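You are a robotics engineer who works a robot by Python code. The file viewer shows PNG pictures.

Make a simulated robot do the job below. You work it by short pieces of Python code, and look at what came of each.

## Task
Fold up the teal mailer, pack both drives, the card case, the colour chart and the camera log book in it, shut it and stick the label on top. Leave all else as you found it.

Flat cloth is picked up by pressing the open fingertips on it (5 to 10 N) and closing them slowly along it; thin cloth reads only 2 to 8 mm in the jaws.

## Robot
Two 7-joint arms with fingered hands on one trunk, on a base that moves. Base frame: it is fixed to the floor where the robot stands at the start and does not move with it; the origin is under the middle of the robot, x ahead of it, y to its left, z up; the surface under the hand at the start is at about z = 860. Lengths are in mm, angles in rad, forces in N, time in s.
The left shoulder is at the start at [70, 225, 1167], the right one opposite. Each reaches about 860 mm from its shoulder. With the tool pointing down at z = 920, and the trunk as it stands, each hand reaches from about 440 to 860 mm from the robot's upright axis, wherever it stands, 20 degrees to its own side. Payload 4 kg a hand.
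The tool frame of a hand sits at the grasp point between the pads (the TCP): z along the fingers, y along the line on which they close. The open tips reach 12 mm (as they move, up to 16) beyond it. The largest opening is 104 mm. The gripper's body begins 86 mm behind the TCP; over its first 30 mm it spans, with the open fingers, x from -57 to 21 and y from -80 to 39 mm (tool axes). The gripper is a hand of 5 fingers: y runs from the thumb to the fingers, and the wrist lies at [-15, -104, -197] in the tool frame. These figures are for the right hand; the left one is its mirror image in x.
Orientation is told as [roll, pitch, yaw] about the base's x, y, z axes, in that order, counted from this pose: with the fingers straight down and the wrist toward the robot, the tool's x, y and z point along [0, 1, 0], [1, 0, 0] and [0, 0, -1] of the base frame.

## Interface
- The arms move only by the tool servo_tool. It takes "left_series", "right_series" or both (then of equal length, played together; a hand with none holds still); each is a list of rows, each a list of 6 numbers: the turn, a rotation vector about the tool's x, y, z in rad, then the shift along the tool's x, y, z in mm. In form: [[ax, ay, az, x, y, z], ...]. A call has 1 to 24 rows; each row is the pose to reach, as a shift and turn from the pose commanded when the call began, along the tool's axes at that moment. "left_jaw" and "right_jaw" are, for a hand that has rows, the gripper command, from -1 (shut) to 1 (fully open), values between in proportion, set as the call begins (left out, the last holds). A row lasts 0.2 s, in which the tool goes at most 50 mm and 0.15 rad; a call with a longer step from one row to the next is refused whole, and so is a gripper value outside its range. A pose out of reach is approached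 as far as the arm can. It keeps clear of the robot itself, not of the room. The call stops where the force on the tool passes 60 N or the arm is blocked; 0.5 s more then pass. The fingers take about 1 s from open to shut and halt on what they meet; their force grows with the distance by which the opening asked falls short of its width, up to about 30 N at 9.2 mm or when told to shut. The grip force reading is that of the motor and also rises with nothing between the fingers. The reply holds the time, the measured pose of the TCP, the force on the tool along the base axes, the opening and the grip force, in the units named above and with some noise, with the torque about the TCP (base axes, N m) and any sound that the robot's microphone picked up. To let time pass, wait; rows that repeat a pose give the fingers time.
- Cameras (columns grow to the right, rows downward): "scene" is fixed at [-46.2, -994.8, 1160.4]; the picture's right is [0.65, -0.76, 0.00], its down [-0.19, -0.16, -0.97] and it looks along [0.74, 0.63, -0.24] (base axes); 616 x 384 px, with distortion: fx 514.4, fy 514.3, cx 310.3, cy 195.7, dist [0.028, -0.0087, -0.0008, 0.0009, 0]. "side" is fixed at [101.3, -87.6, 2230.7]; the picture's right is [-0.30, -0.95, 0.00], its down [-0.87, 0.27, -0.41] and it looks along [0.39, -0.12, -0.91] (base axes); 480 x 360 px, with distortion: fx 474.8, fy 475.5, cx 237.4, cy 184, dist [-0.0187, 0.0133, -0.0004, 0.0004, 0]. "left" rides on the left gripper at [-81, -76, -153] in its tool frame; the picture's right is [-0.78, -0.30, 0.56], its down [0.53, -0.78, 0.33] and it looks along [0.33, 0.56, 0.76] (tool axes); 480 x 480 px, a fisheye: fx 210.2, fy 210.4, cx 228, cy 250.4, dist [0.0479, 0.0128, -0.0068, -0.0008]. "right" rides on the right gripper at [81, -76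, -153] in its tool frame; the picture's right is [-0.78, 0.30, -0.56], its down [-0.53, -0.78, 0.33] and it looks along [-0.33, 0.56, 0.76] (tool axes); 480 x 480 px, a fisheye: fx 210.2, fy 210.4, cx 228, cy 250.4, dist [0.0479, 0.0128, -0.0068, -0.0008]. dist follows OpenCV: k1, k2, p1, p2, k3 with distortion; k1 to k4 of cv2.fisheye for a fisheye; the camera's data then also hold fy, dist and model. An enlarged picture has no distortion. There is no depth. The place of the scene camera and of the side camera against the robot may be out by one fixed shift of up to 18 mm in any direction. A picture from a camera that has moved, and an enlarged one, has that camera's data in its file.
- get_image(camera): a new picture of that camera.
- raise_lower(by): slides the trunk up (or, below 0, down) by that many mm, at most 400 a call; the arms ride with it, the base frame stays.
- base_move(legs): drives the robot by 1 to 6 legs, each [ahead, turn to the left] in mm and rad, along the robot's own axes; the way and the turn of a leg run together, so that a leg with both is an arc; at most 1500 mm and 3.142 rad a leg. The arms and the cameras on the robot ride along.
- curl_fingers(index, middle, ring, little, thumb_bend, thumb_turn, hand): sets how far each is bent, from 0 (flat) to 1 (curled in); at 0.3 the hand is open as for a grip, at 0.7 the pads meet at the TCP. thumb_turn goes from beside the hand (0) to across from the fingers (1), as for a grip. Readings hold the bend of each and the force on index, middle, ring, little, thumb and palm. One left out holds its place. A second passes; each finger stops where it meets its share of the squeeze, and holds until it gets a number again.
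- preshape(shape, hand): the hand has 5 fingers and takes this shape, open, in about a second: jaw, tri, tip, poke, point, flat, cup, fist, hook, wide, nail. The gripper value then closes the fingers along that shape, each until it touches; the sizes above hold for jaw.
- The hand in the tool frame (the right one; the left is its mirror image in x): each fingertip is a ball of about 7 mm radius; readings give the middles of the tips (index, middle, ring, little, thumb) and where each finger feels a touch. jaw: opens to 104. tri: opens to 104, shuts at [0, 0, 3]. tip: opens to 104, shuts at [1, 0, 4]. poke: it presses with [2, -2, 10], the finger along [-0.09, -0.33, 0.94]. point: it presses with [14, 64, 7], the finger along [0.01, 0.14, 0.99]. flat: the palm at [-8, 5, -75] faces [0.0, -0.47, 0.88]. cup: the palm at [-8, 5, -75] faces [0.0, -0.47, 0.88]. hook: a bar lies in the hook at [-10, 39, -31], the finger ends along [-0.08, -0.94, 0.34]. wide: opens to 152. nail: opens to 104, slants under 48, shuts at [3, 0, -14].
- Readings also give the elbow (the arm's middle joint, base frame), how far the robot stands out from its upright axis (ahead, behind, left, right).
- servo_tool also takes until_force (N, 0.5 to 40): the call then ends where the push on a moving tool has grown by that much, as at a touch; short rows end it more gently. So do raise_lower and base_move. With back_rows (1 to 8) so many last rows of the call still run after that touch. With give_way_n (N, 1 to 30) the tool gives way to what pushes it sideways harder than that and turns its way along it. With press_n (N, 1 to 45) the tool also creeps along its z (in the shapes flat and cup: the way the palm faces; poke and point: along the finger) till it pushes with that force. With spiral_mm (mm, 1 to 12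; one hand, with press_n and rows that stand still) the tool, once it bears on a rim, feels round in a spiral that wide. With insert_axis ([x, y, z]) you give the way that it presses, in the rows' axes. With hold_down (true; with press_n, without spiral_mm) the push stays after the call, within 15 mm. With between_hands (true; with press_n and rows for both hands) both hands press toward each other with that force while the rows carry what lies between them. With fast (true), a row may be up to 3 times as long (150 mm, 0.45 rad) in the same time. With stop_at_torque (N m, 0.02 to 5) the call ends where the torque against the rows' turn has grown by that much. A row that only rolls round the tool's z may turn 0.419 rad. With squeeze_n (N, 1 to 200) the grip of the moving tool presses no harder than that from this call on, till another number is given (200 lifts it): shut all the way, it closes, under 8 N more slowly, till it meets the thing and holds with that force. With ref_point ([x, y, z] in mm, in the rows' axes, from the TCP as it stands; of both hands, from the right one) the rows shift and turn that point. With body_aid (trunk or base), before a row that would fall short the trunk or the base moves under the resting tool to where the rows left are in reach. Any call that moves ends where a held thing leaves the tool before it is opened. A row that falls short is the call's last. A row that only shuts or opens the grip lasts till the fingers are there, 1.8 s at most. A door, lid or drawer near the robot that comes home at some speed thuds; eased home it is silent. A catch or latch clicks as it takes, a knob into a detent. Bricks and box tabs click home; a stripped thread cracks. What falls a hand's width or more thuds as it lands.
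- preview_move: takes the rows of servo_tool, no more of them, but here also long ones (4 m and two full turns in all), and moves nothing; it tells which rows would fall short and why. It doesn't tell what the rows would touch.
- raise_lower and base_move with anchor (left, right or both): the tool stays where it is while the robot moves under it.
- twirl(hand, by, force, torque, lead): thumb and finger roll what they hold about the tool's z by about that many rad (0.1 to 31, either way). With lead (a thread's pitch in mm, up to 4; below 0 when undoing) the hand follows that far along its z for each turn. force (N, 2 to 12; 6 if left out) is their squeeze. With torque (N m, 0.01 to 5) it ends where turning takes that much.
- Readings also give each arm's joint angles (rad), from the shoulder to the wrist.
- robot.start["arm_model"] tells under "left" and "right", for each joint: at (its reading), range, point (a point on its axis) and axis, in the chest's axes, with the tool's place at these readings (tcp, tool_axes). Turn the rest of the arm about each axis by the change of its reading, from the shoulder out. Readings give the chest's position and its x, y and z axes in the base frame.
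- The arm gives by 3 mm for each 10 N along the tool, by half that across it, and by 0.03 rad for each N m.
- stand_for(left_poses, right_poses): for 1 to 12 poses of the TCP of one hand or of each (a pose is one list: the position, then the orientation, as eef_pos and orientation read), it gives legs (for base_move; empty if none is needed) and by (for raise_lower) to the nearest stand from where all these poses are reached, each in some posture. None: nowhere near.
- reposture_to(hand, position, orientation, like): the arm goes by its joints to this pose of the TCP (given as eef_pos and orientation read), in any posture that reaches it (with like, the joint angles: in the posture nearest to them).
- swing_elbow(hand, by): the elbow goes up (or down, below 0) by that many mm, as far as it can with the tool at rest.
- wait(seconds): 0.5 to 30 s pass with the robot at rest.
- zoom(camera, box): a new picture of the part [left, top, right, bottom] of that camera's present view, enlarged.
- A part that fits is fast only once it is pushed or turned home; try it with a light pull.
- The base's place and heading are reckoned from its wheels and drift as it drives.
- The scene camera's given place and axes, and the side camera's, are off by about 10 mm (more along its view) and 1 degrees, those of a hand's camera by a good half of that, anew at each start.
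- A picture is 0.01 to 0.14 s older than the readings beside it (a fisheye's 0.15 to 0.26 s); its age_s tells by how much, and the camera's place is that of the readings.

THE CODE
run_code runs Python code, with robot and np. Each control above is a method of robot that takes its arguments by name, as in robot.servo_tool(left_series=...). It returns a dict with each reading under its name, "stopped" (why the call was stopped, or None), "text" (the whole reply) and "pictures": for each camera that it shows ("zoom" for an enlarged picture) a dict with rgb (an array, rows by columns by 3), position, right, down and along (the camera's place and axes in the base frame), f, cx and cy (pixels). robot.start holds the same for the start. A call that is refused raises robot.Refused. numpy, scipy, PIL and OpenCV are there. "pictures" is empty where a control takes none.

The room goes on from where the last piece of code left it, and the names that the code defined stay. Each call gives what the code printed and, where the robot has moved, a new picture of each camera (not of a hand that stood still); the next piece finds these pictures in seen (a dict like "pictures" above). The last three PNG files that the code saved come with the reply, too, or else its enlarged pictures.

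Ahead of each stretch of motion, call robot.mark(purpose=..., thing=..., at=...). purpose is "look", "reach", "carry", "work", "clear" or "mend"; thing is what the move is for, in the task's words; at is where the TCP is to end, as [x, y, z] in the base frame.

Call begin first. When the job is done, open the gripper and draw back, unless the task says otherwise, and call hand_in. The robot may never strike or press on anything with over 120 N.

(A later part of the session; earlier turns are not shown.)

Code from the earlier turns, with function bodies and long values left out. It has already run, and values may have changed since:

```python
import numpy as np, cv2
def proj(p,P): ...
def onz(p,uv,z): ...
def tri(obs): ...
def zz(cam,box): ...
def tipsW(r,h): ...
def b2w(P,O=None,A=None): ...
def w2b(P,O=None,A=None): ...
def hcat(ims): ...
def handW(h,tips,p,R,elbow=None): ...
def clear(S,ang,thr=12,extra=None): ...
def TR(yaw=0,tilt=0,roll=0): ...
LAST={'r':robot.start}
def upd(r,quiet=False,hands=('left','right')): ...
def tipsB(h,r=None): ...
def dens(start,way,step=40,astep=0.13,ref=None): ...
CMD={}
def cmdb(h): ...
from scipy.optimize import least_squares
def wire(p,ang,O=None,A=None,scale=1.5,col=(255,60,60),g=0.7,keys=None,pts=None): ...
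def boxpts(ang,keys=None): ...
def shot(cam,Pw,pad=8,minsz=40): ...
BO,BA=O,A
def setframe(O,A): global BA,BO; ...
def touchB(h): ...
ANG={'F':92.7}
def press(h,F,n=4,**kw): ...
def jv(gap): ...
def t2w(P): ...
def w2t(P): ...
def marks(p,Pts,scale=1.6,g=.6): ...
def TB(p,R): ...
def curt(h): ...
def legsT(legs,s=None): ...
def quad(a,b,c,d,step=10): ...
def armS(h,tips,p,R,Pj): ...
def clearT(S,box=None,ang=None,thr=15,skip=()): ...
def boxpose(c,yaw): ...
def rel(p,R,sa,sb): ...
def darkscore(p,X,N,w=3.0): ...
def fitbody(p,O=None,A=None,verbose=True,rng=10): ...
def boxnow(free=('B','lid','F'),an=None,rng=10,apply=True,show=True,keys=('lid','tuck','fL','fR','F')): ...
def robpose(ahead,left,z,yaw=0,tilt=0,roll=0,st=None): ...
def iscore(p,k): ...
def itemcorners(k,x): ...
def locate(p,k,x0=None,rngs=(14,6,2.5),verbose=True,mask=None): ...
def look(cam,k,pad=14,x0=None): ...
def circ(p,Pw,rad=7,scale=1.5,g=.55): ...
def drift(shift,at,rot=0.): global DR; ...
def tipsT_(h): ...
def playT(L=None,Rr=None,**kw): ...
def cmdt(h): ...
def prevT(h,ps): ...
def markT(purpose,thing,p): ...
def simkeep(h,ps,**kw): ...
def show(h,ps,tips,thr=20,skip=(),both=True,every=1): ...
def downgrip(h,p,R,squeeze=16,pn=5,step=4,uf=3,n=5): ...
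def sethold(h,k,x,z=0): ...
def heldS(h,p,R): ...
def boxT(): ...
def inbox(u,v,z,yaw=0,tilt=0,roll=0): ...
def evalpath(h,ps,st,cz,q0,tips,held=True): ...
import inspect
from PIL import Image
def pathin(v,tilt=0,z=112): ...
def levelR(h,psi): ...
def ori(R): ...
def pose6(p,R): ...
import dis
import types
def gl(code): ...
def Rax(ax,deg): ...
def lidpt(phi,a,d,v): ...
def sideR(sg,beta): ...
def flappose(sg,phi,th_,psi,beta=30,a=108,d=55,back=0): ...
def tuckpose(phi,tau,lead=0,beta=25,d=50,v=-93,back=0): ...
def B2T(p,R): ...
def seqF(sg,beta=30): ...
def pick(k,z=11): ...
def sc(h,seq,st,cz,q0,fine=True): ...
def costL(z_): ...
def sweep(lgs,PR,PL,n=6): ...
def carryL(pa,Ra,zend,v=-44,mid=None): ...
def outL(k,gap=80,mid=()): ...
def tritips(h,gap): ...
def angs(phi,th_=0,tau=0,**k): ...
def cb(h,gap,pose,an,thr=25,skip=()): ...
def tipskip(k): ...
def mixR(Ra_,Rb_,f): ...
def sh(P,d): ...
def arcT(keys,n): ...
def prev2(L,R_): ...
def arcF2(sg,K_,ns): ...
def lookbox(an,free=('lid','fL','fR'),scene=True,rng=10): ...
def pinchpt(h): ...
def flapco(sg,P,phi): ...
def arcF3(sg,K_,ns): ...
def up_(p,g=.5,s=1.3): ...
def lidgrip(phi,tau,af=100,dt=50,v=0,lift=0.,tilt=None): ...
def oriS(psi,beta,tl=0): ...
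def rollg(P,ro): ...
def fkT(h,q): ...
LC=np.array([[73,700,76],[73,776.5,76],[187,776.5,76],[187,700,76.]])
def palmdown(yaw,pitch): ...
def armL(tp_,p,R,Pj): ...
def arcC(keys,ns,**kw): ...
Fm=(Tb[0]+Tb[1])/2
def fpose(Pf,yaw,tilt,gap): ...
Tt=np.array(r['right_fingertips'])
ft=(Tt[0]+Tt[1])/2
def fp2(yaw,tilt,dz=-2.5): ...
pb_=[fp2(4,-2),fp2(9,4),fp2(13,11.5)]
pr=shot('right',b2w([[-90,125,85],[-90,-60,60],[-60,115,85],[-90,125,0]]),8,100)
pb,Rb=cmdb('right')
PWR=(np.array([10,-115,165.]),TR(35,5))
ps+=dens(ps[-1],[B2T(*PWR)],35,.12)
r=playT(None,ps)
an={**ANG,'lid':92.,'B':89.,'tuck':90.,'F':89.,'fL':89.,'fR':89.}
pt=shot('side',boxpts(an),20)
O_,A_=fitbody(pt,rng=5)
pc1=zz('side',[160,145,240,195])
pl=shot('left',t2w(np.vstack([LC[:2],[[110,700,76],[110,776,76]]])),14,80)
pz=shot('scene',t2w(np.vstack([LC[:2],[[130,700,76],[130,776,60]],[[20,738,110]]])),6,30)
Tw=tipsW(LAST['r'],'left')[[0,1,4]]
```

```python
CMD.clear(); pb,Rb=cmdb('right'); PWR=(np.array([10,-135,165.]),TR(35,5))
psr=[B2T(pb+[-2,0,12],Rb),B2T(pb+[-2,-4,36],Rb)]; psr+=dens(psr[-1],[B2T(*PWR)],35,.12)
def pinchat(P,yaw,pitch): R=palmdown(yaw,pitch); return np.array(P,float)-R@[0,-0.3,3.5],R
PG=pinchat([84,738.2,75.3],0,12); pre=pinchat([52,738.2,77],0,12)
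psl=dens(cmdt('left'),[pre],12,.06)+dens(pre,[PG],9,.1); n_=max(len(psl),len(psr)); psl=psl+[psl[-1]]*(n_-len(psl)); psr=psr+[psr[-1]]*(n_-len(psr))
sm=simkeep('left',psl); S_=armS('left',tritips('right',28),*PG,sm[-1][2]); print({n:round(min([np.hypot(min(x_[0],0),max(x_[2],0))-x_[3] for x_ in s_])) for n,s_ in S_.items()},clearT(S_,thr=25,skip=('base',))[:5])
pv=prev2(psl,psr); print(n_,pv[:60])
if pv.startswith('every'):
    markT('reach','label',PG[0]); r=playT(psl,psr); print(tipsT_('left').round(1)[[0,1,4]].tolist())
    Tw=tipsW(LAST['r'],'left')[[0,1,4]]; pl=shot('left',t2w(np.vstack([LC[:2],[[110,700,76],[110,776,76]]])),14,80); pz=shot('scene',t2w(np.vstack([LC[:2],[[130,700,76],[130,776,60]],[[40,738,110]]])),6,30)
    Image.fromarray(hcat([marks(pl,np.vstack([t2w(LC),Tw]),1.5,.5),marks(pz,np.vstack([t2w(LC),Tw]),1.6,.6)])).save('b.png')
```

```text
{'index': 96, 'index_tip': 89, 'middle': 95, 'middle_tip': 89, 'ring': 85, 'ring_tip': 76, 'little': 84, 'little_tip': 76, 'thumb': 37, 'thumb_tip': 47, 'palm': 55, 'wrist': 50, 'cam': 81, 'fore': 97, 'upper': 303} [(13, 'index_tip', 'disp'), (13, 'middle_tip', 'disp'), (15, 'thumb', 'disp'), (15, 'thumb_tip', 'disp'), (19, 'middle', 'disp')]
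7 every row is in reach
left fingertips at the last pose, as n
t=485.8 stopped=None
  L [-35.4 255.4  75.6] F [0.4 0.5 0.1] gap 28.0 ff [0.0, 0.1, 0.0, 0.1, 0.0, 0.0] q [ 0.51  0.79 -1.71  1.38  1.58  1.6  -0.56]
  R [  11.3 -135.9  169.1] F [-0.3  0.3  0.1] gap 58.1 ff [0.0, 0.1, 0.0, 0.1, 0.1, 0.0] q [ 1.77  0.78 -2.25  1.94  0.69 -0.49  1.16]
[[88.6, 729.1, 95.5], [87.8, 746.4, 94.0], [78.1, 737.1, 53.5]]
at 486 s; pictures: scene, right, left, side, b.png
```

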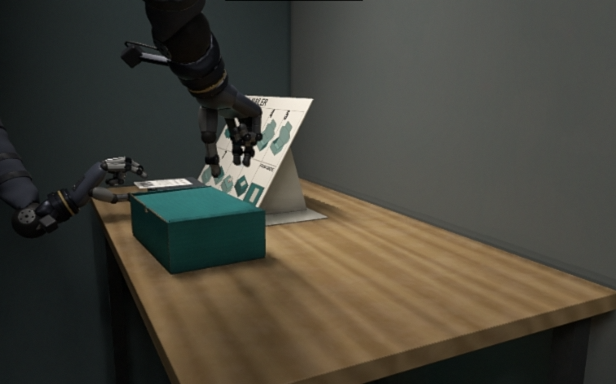

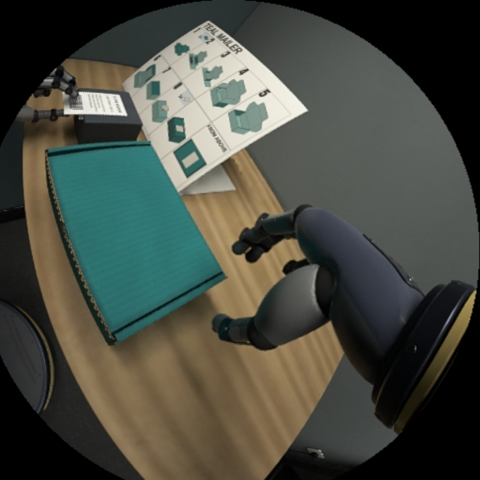

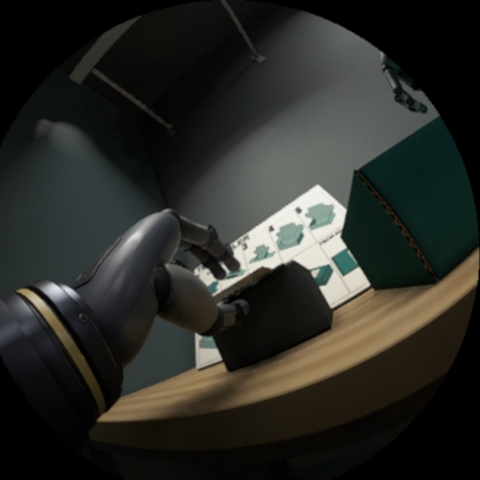

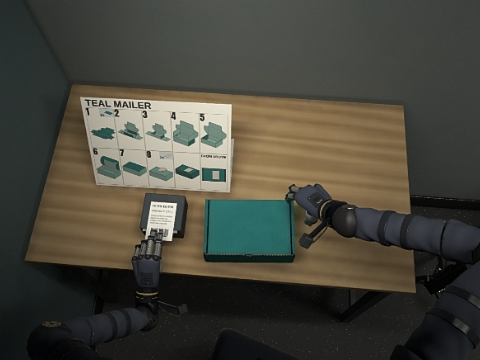

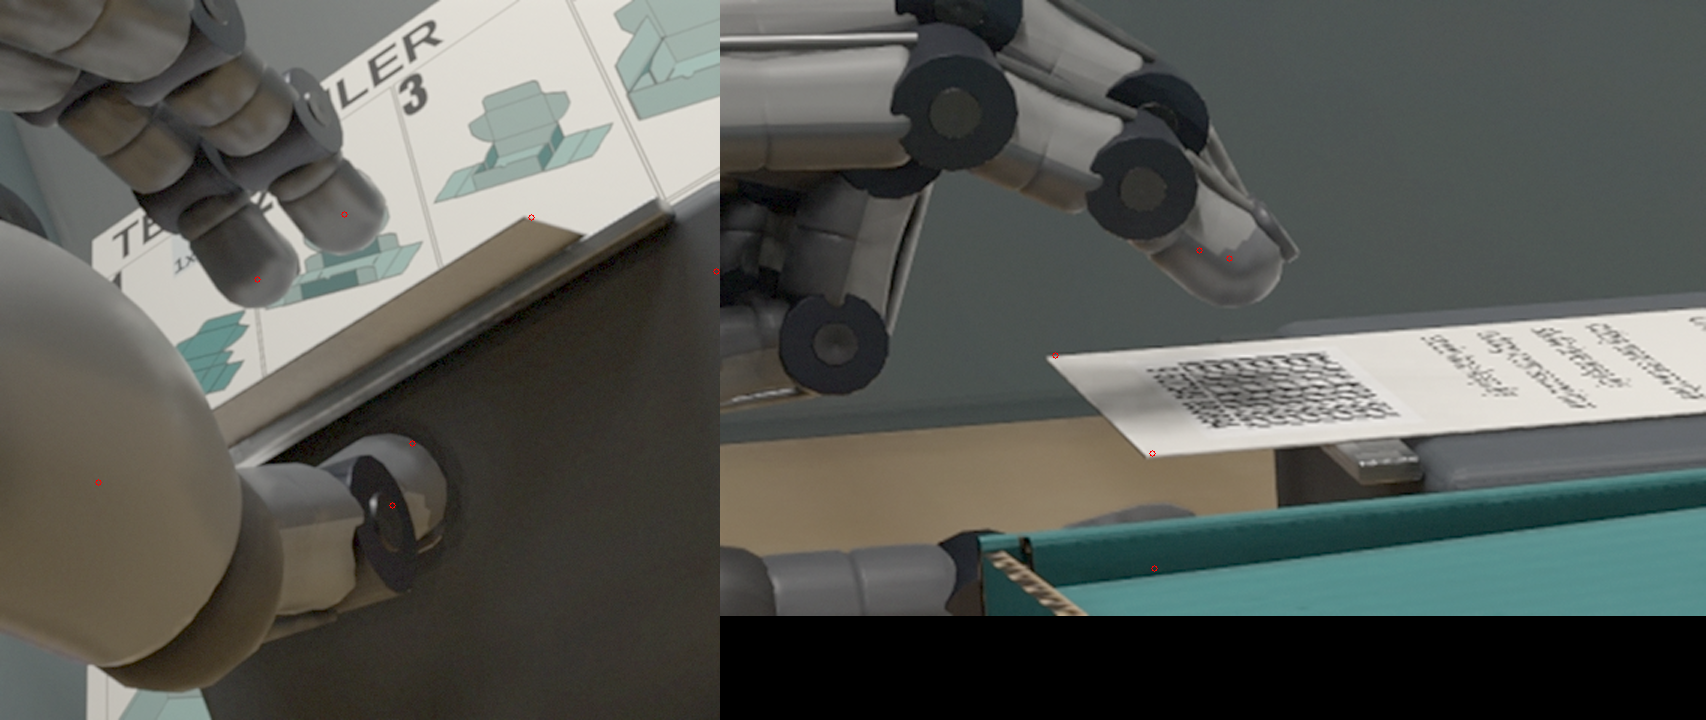

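```python
PG2=(PG[0]+[3.5,0.5,0.7],PG[1])
r=playT([PG2]*8,None,jaw={'left':-1},squeeze_n=9); print(tipsT_('left').round(1)[[0,1,4]].tolist(),[None if x_ is None else w2t(b2w(x_)).round(1).tolist() for x_ in touchB('left')],r['left_finger_force'],r.get('left_mean force'))
def lablook(C=LC):
    pl=shot('left',t2w(np.vstack([C[:2],C[:2]+[40,0,0]])),14,80); pz=shot('scene',t2w(np.vstack([C,C[:1]+[-30,38,30],C[:1]+[0,0,-25]])),6,30); pt=shot('side',t2w(C),14,50)
    Image.fromarray(hcat([marks(pl,t2w(C),1.1,.5),marks(pz,t2w(C),1.3,.6),marks(pt,t2w(C),1.2,.7)])).save('b.png'); return pl,pz,pt
_=lablook()
```

```text
t=487.8 stopped=None
  L [-30.9 254.6  76.6] F [0.1 0.  0.1] gap 0.2 ff [4.8, 3.9, 0.0, 0.0, 8.4, 0.0] q [ 0.52  0.78 -1.71  1.38  1.58  1.6  -0.56]
  R [  11.1 -135.9  168.6] F [ 0.1  0.1 -0.1] gap 58.1 ff [0.1, 0.0, 0.0, 0.1, 0.0, 0.0] q [ 1.76  0.78 -2.25  1.94  0.69 -0.49  1.17]
[[89.2, 729.0, 79.0], [89.7, 747.3, 79.2], [85.9, 737.9, 68.6]] [[88.6, 729.7, 74.8], [89.2, 746.5, 74.2], None, None, [85.7, 738.0, 74.1]] 8.9 [0.12, 0.01, 0.05]
at 488 s; pictures: scene, left, side, b.png
```

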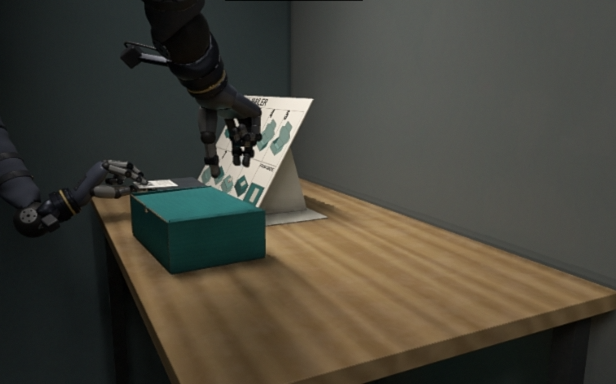

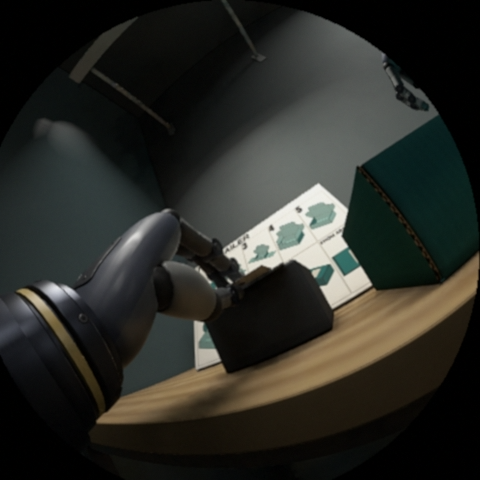

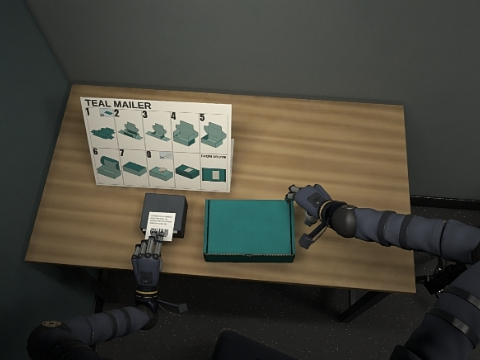

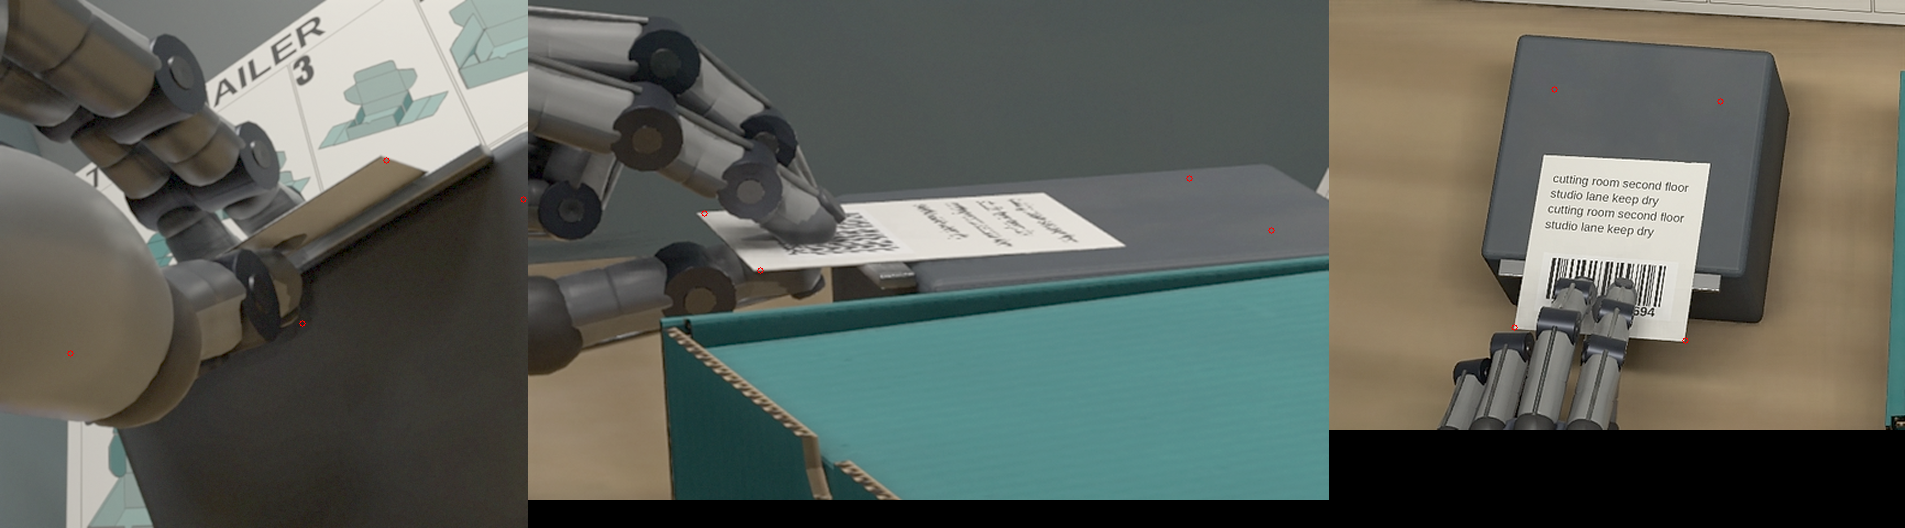

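```python
markT('carry','label',inbox(-44,-21,104)[0])
c0=cmdt('left'); ps=[(c0[0]+[-5*i,0,1.0*i],c0[1]) for i in range(1,6)]
r=playT(ps,None,until_force=8); print(tipsT_('left').round(1)[[0,1,4]].tolist(),[None if x_ is None else w2t(b2w(x_)).round(1).tolist() for x_ in touchB('left')],[l for l in r['text'].split('\n') if 'sound' in l or 'heard' in l])
_=lablook(LC+[-25,0,5])
```

```text
t=489.2 stopped=None
  L [-56.  257.5  82.1] F [ 1.1 -0.1  0.4] gap 0.2 ff [4.7, 3.8, 0.0, 0.1, 8.4, 0.0] q [ 0.48  0.83 -1.71  1.45  1.55  1.63 -0.59]
  R [  10.3 -135.7  168.6] F [-0.4  0.3  0.5] gap 58.1 ff [0.1, 0.0, 0.0, 0.0, 0.1, 0.0] q [ 1.76  0.78 -2.25  1.94  0.69 -0.49  1.17]
[[64.0, 730.1, 84.4], [64.5, 748.4, 84.7], [60.7, 739.1, 74.1]] [[63.8, 730.5, 79.4], [62.4, 748.0, 80.7], None, None, [61.3, 739.3, 78.7]] []
at 489 s; pictures: scene, left, side, b.png
```

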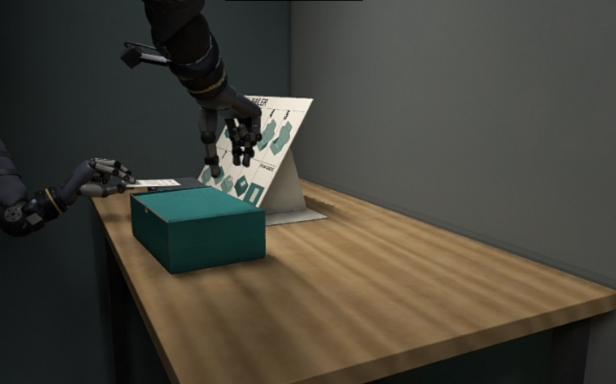

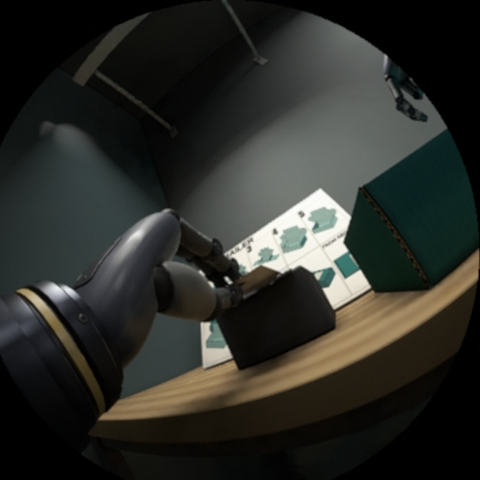

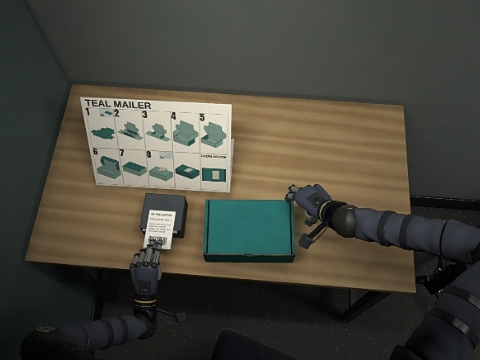

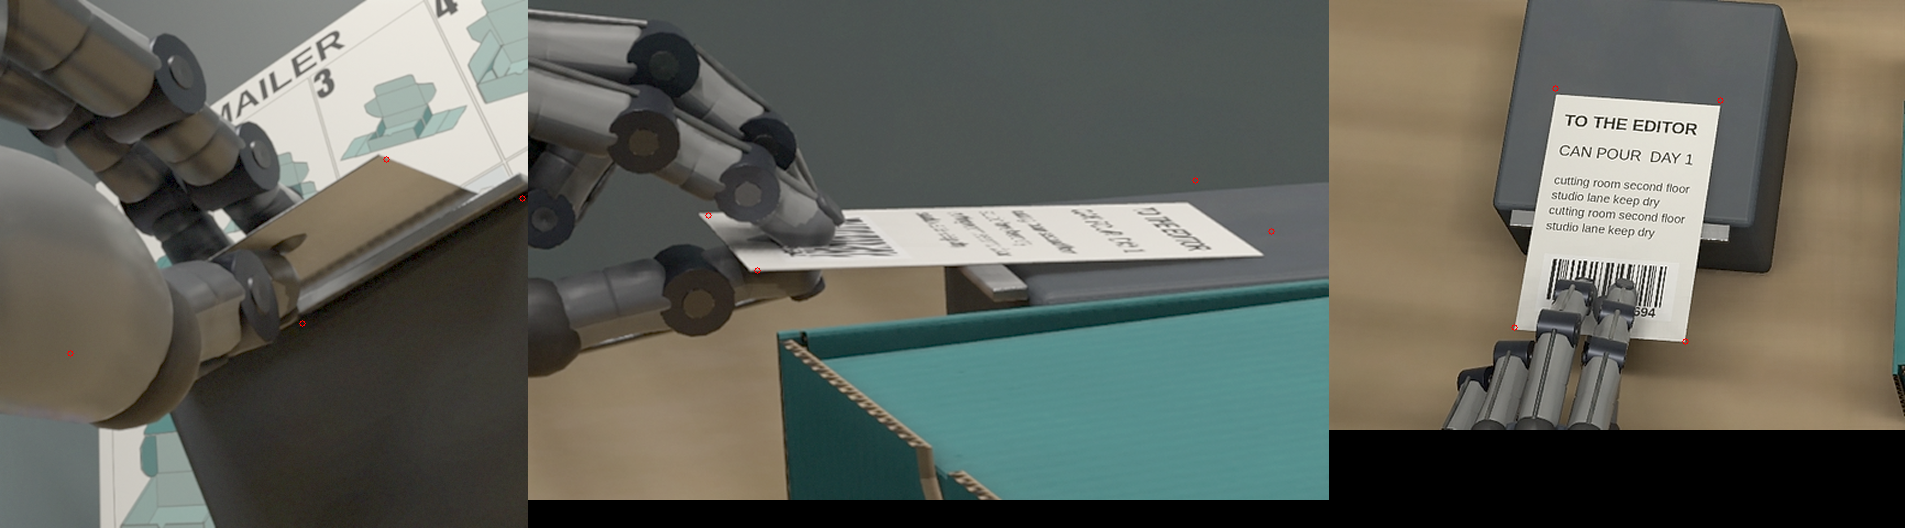

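```python
by=boxT()[2]; c0=cmdt('left')
PH=pinchat(inbox(-41,-21,142)[0],by,16)
way=[(c0[0]+[-4,0,25],c0[1]),(c0[0]+[-2,-25,58],c0[1]),pinchat(inbox(-48,120,148)[0],by/2,14),PH]
ps=dens(c0,way,32,.1); pv=prevT('left',ps); print(len(ps),pv[:60])
if pv.startswith('every'):
    r=playT(ps,None); print(tipsB('left').round(1)[[0,1,4]].tolist(),[None if x_ is None else np.round(x_,1).tolist() for x_ in touchB('left')])
    P=pinchpt('left'); C=w2t(b2w(np.array([[P[0]-14,P[1]-38,P[2]+1],[P[0]-14,P[1]+38,P[2]+1],[P[0]+100,P[1]+38,P[2]-12],[P[0]+100,P[1]-38,P[2]-12]])))
    pz=shot('scene',np.vstack([t2w(C),b2w([[-82,-126,85],[82,-126,85],[82,126,85],[-120,0,170]])]),6,30); pt=shot('side',b2w([[-90,-130,85],[90,130,85],[-90,130,85],[90,-130,150]]),10,50)
    Image.fromarray(hcat([marks(pz,t2w(C),1.7,.6),marks(pt,t2w(C),1.7,.7)])).save('b.png')
```

```text
12 every row is in reach
left fingertips at the last pose, as n
t=492.1 stopped=None
  L [-45.9 -21.5 143.3] F [ 0.2 -0.3  0. ] gap 0.2 ff [4.5, 4.0, 0.1, 0.0, 8.4, 0.0] q [ 0.5   0.25 -1.63  1.52  1.7   1.58 -1.27]
  R [  11.1 -136.3  169.7] F [ 0.  -0.1  1.5] gap 58.1 ff [0.0, 0.1, 0.0, 0.0, 0.0, 0.1] q [ 1.76  0.78 -2.25  1.94  0.68 -0.49  1.17]
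[[-40.9, -30.0, 145.6], [-40.4, -11.7, 145.9], [-44.9, -21.0, 135.5]] [[-42.6, -29.7, 141.7], [-43.5, -12.9, 140.2], None, None, [-42.9, -21.7, 141.0]]
at 492 s; pictures: scene, left, side, b.png
```

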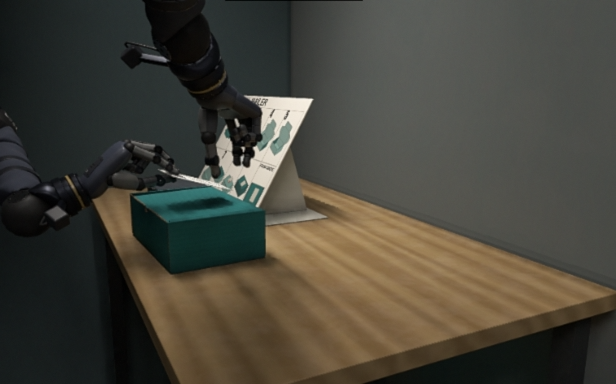

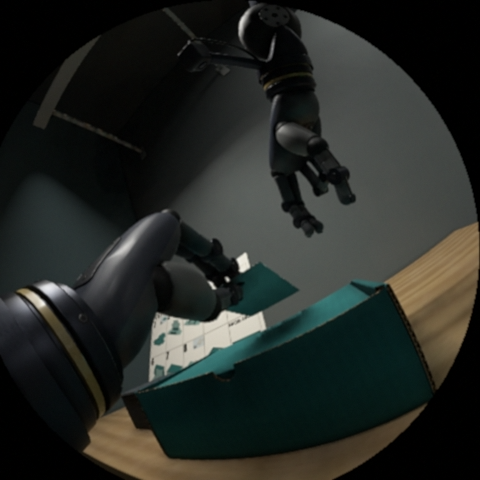

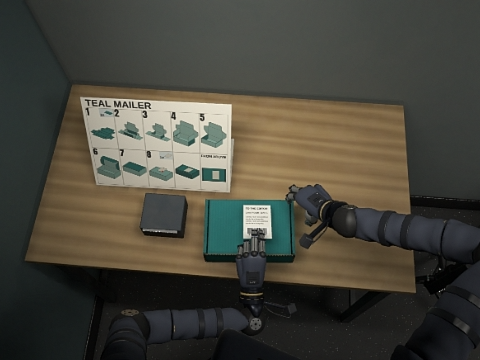

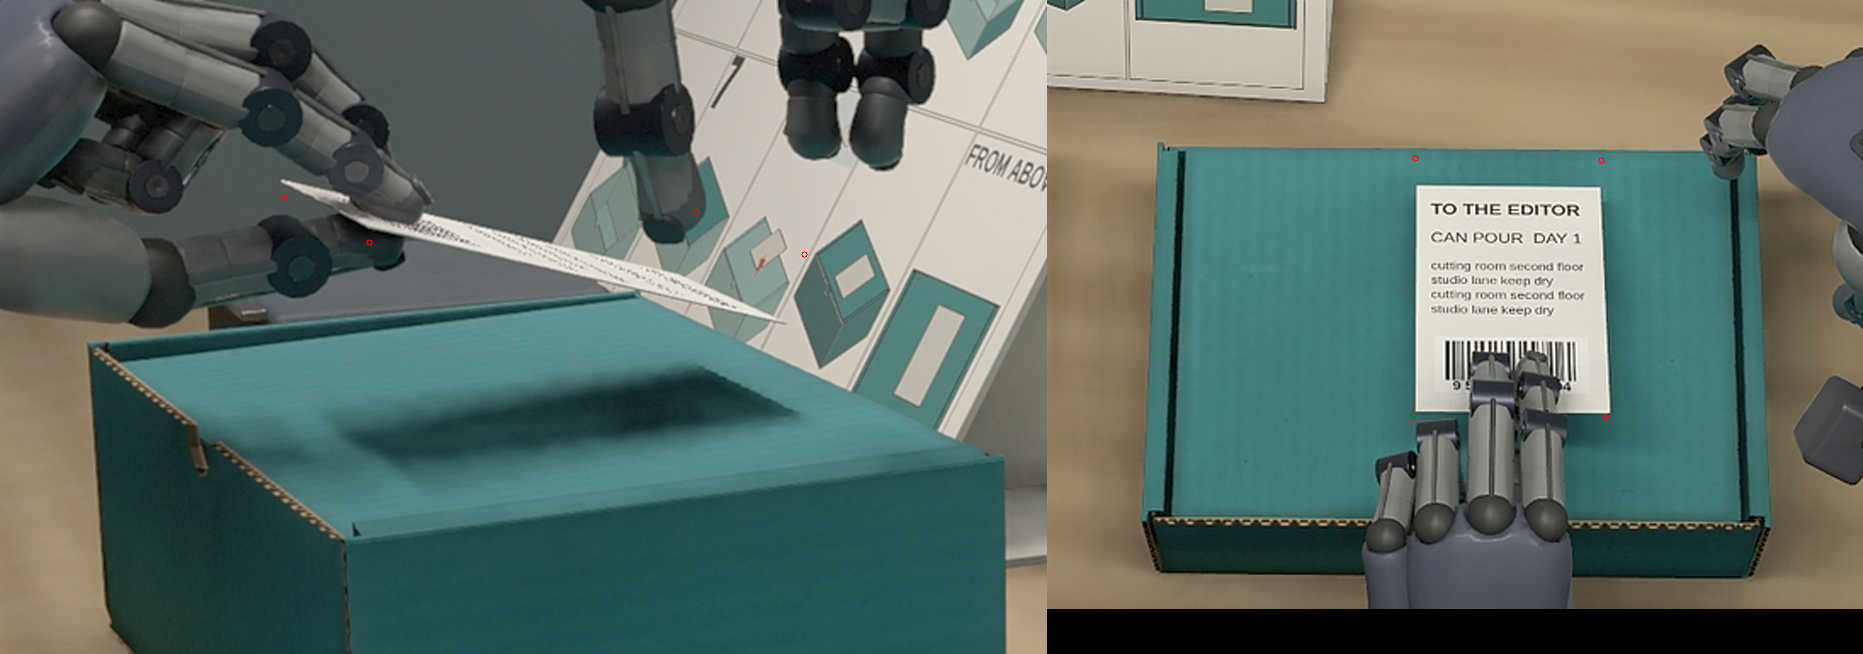

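```python
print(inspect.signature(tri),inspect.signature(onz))
def u_(x,y,s,ox=0): return ((x-ox+.5)/s-.5,(y+.5)/s-.5)
def ray(p,uv):
    a_=onz(p,uv,900.); d=a_-p['position']; return np.array(p['position']),d/np.linalg.norm(d)
def tri2(pa_,ua,pb_,ub):
    (o1,d1),(o2,d2)=ray(pa_,ua),ray(pb_,ub); t_=np.linalg.lstsq(np.c_[d1,-d2],o2-o1,rcond=None)[0]; return w2b((o1+t_[0]*d1+o2+t_[1]*d2)/2),np.linalg.norm(o1+t_[0]*d1-o2-t_[1]*d2)
nl=tri2(pz,u_(281,180,1.7),pt,u_(1416,410,1.7,1047)); fr=tri2(pz,u_(785,323,1.7),pt,u_(1600,187,1.7,1047)); print(nl,fr,np.linalg.norm(nl[0]-fr[0]))
for nm,uv,z_ in (('fl',(1417,185),fr[0][2]),('fr',(1600,187),fr[0][2]),('nl',(1416,410),nl[0][2]),('nr',(1610,412),nl[0][2]),('bl',(1158,143),86),('fr box',(1770,525),86),('fl box',(1143,517),86)): print(nm,w2b(onz(pt,u_(*uv,1.7,1047),860+z_)).round(1))
print(pinchpt('left').round(1))
```

```text
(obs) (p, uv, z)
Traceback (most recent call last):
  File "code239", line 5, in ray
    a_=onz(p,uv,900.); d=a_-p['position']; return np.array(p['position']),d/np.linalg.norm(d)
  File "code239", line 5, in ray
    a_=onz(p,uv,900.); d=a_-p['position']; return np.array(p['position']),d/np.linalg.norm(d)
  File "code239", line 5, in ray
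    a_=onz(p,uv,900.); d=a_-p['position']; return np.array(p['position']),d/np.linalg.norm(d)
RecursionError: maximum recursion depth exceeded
at 492 s; pictures: none, as the robot has not moved
```

```python
print([ (i.opname,i.argval) for i in dis.get_instructions(onz) if i.opname not in('RESUME',)])
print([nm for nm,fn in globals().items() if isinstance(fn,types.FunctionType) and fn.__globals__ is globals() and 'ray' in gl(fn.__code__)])
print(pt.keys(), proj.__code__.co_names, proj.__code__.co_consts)
```

```text
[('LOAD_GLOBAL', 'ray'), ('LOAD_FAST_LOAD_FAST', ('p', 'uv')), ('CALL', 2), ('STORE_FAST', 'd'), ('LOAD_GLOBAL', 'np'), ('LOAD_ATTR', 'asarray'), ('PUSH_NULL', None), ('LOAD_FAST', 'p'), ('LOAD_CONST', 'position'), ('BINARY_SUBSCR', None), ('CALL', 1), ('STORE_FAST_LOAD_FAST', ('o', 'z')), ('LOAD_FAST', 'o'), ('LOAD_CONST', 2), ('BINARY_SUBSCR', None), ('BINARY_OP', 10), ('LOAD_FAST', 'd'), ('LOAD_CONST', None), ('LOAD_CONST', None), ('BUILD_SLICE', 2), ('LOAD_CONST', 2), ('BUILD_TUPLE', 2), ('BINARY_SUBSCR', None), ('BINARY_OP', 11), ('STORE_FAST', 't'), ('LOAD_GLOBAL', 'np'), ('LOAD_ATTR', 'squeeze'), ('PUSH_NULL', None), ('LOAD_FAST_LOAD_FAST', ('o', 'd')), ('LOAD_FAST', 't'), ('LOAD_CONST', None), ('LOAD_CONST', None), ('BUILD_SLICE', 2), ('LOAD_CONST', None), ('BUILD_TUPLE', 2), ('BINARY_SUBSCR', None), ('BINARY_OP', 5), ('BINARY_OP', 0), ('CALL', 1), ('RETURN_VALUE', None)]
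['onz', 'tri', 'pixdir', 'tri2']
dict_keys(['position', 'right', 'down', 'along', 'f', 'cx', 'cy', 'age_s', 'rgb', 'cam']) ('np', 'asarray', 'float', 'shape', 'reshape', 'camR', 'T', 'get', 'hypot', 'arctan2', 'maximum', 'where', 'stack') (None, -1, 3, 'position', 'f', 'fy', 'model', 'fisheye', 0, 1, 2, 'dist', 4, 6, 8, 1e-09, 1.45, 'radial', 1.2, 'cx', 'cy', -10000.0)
at 492 s; pictures: none, as the robot has not moved
```

```python
def ray(p,uv):
    uv=np.asarray(uv,float).reshape(-1,2); M=np.array([p['right'],p['down'],p['along']],float); xy=(uv-[p['cx'],p['cy']])/[p['f'],p.get('fy',p['f'])]
    if 'dist' in p:
        for i in range(len(xy)): xy[i]=least_squares(lambda w:np.ravel(proj(p,np.array(p['position'])+500*np.r_[w,1]@M))-uv[i],xy[i]).x
    d=np.c_[xy,np.ones(len(xy))]@M; return d/np.linalg.norm(d,axis=1)[:,None]
def tri2(pa_,ua,pb_,ub):
    o1,o2=np.array(pa_['position']),np.array(pb_['position']); d1,d2=ray(pa_,ua)[0],ray(pb_,ub)[0]; t_=np.linalg.lstsq(np.c_[d1,-d2],o2-o1,rcond=None)[0]; return w2b((o1+t_[0]*d1+o2+t_[1]*d2)/2),np.linalg.norm(o1+t_[0]*d1-o2-t_[1]*d2)
print(proj(pt,onz(pt,(100,120),900)))
nl=tri2(pz,u_(281,180,1.7),pt,u_(1416,410,1.7,1047)); fr=tri2(pz,u_(785,323,1.7),pt,u_(1600,187,1.7,1047)); print(nl,fr,np.linalg.norm(nl[0]-fr[0]))
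for nm,uv,z_ in (('fl',(1417,185),fr[0][2]),('fr',(1600,187),fr[0][2]),('nl',(1416,410),nl[0][2]),('nr',(1610,412),nl[0][2]),('bl box',(1158,143),86),('fr box',(1770,525),86),('fl box',(1143,517),86)): print(nm,w2b(onz(pt,u_(*uv,1.7,1047),860+z_)).round(1))
print(pinchpt('left').round(1))
```

```text
[100.  120.2]
(array([-56.8,  16.1, 146.8]), np.float64(1.460488974126914)) (array([ 51.7, -59.2, 111.3]), np.float64(0.9381168216024351)) 136.73284451365066
fl [ 52.2  16.5 111.6]
fr [ 52.1 -59.3 111.6]
nl [-56.2  15.9 147.1]
nr [-56.2 -59.9 147.1]
bl box [ 80.2 127.2  86.3]
fr box [ -83.9 -127.4   86.3]
fl box [-83.5 126.4  86.3]
[-42.8 -21.  140.6]
at 492 s; pictures: none, as the robot has not moved
```

```python
off=np.array([1.8,0,1.4])   # commanded minus measured pinch point
L1=pinchat(inbox(*(np.array([-37.4,-20.7,121.5])+off))[0],by,18); L2=pinchat(inbox(*(np.array([-40.2,-20.7,111])+off))[0],by,21); L3=pinchat(inbox(*(np.array([-41.8,-20.7,103.5])+off))[0],by,23)
psl=dens(cmdt('left'),[L1],7,.05)+dens(L1,[L2,L3],4,.05)
PR1=inbox(36,-21,122,40,3); psr=dens(cmdt('right'),[inbox(32,-45,145,39,3),PR1],17,.1); n_=max(len(psl),len(psr)); print(len(psl),len(psr)); psl=psl+[psl[-1]]*(n_-len(psl)); psr=psr+[psr[-1]]*(n_-len(psr))
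pv=prev2(psl+[psl[-1]],psr+[inbox(36,-21,97,40,3)]); print(pv[:200])
SL=handW('left',tritips('right',0),*TB(*L3)); SR=handW('right',tritips('right',4),*TB(*inbox(36,-21,99,40,3)))
print(sorted((round((np.linalg.norm(a_[:,None,:3]-b_[None,:,:3],axis=2)-a_[:,None,3]-b_[None,:,3]).min()),n1,n2) for n1,a_ in SL.items() for n2,b_ in SR.items())[:4], sorted(clear(SL,ANG,12))[:4])
```

```text
8 8
every row is in reach
left fingertips at the last pose, as now bent (base frame): [[477.0, -238.0, 969.0], [482.0, -222.0, 969.0], [423.0, -186.0, 987.0], [421.0, -174.0, 989.0], [475.0, -229.0, 959.0
[(37, 'index_tip', 'thumb'), (39, 'index', 'thumb'), (43, 'middle_tip', 'thumb'), (45, 'middle', 'thumb')] [(2.3, 'thumb', 'F'), (5.4, 'thumb', 'lid'), (5.5, 'thumb', 'tuck'), (7.5, 'thumb_tip', 'lid')]
at 492 s; pictures: scene, side
```

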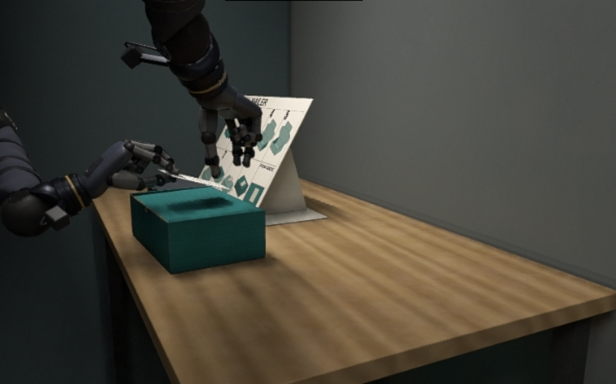

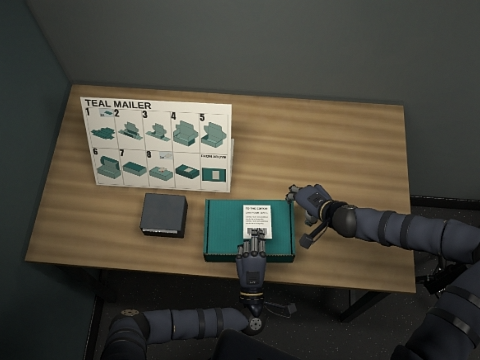

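```python
r=playT(psl,psr,jaw={'right':jv(5)}); print(pinchpt('left').round(1),[None if x_ is None else np.round(x_,1).tolist() for x_ in touchB('left')],tipsB('right').round(1)[[0,1,4]].tolist(),[l for l in r['text'].split('\n') if 'sound' in l or 'heard' in l])
def labshot():
    pz=shot('scene',b2w([[-82,-126,85],[82,-126,85],[82,126,85],[-120,0,150],[-82,126,85]]),6,30); pt=shot('side',b2w([[-90,-130,85],[90,130,85],[-90,130,85],[90,-130,85]]),10,50)
    T_=b2w([[-57.7,-59,82],[-57.7,17,82],[56.3,17,85.2],[56.3,-59,85.2]])
    Image.fromarray(hcat([marks(pz,T_,1.7,.6),marks(pt,T_,1.7,.7)])).save('b.png'); return pz,pt
pz,pt=labshot()
```

```text
t=494.2 stopped=None
  L [-43.6 -20.  107.3] F [-0.1  0.7  0.7] gap 0.2 ff [5.2, 4.1, 0.1, 0.0, 9.0, 0.0] q [ 0.48  0.24 -1.62  1.49  1.8   1.54 -1.24]
  R [ 35.4 -20.3 119.2] F [-0.4  0.3  0.4] gap 5.3 ff [0.0, 0.1, 0.0, 0.0, 0.0, 0.0] q [ 1.59  0.41 -2.16  1.65  0.76 -0.5   1.16]
[-40.8 -19.4 104.3] [[-39.3, -28.4, 104.9], [-39.5, -11.1, 104.3], None, None, [-42.4, -19.8, 105.0]] [[36.1, -7.6, 116.0], [48.3, -21.7, 116.0], [29.6, -25.3, 116.3]] []
at 494 s; pictures: scene, right, left, side, b.png
```

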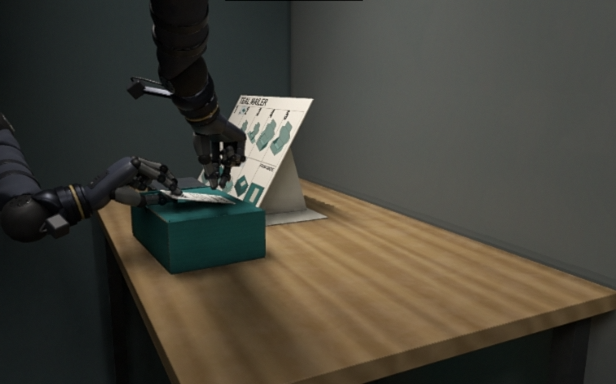

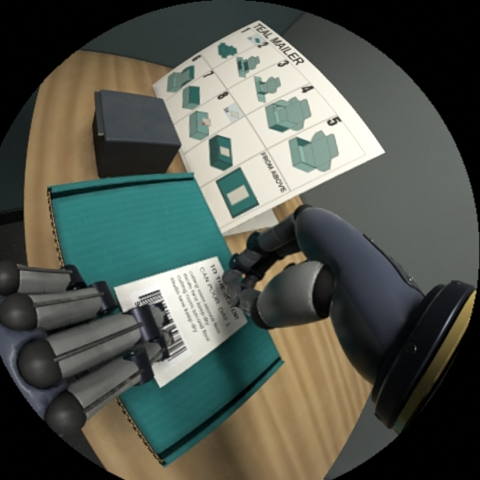

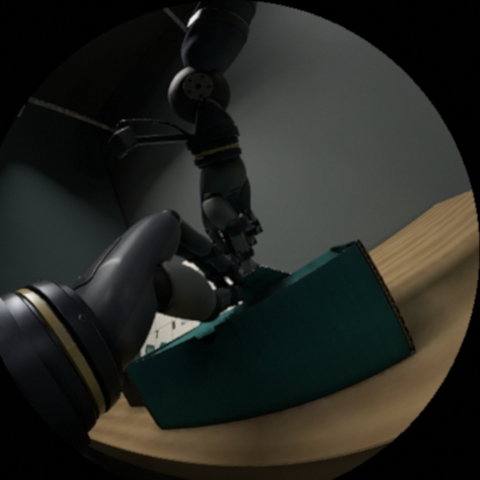

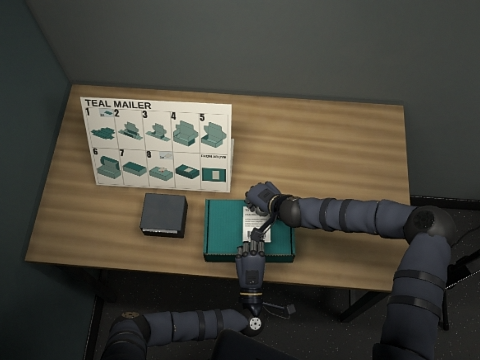

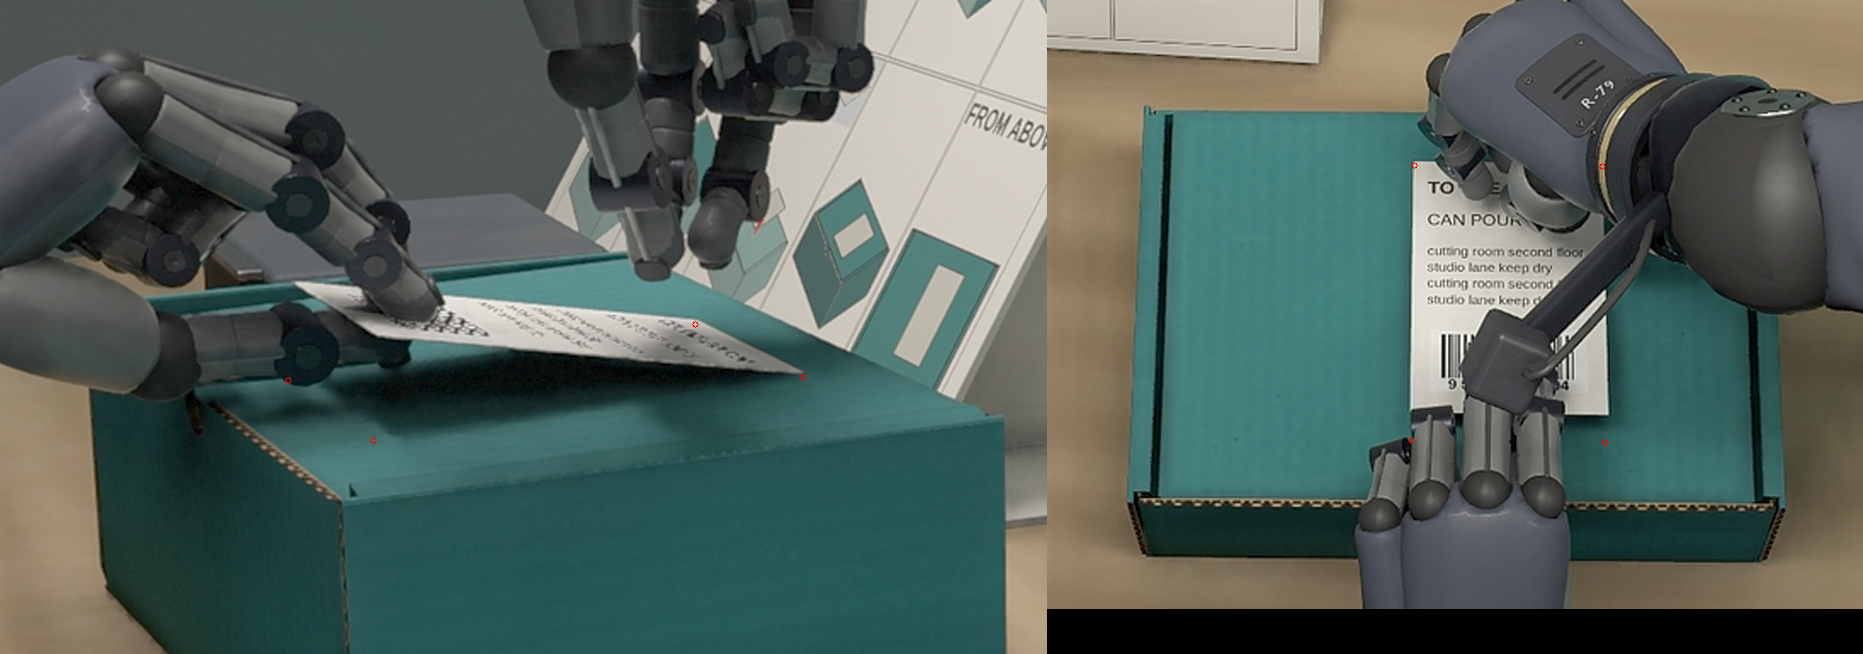

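```python
markT('work','label',inbox(36,-21,97)[0])
ps=dens(cmdt('right'),[inbox(37,-21,107,40,3)],12,.1)+dens(inbox(37,-21,107,40,3),[inbox(37,-21,92,40,3)],3,.1)
r=playT(None,ps,until_force=2); CMD.pop('right',None); print([None if x_ is None else np.round(x_,1).tolist() for x_ in touchB('right')])
r=press('right',4,n=4,hold_down=True); CMD.pop('right',None); print([None if x_ is None else np.round(x_,1).tolist() for x_ in touchB('right')],pinchpt('left').round(1),[l for l in r['text'].split('\n') if 'sound' in l or 'heard' in l or 'hold' in l])
pz,pt=labshot()
```

```text
t=495.7 stopped=stopped in row 5 (right hand): the force on the tool changed by as much as was asked; the commanded pose now lies on the row's line, as far along as the tool got
  L [-43.6 -20.  107.2] F [ 0.1 -0.5 -1. ] gap 0.2 ff [4.8, 4.0, 0.0, 0.1, 8.7, 0.0] q [ 0.48  0.24 -1.62  1.49  1.8   1.54 -1.24]
  R [ 37.4 -20.8 104.2] F [-0.1 -0.4  0.6] gap 5.0 ff [0.0, 0.0, 0.0, 0.0, 0.6, 0.1] q [ 1.55  0.41 -2.15  1.62  0.73 -0.49  1.16]
[None, None, None, None, [25.8, -26.6, 91.5]]
t=496.6 stopped=None
  L [-43.6 -19.8 106.8] F [-0.   0.1 -0.7] gap 0.2 ff [4.2, 3.7, 0.0, 0.0, 9.1, 0.0] q [ 0.48  0.24 -1.62  1.49  1.8   1.54 -1.24]
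  R [ 37.5 -20.6 104.1] F [ 0.2 -0.5  3.5] gap 4.1 ff [0.0, 0.0, 0.1, 0.1, 4.6, 0.1] q [ 1.55  0.41 -2.15  1.62  0.73 -0.49  1.16]
[None, None, None, None, [25.7, -25.6, 91.4]] [-41.3 -19.6 103.8] []
at 497 s; pictures: scene, right, side, b.png
```

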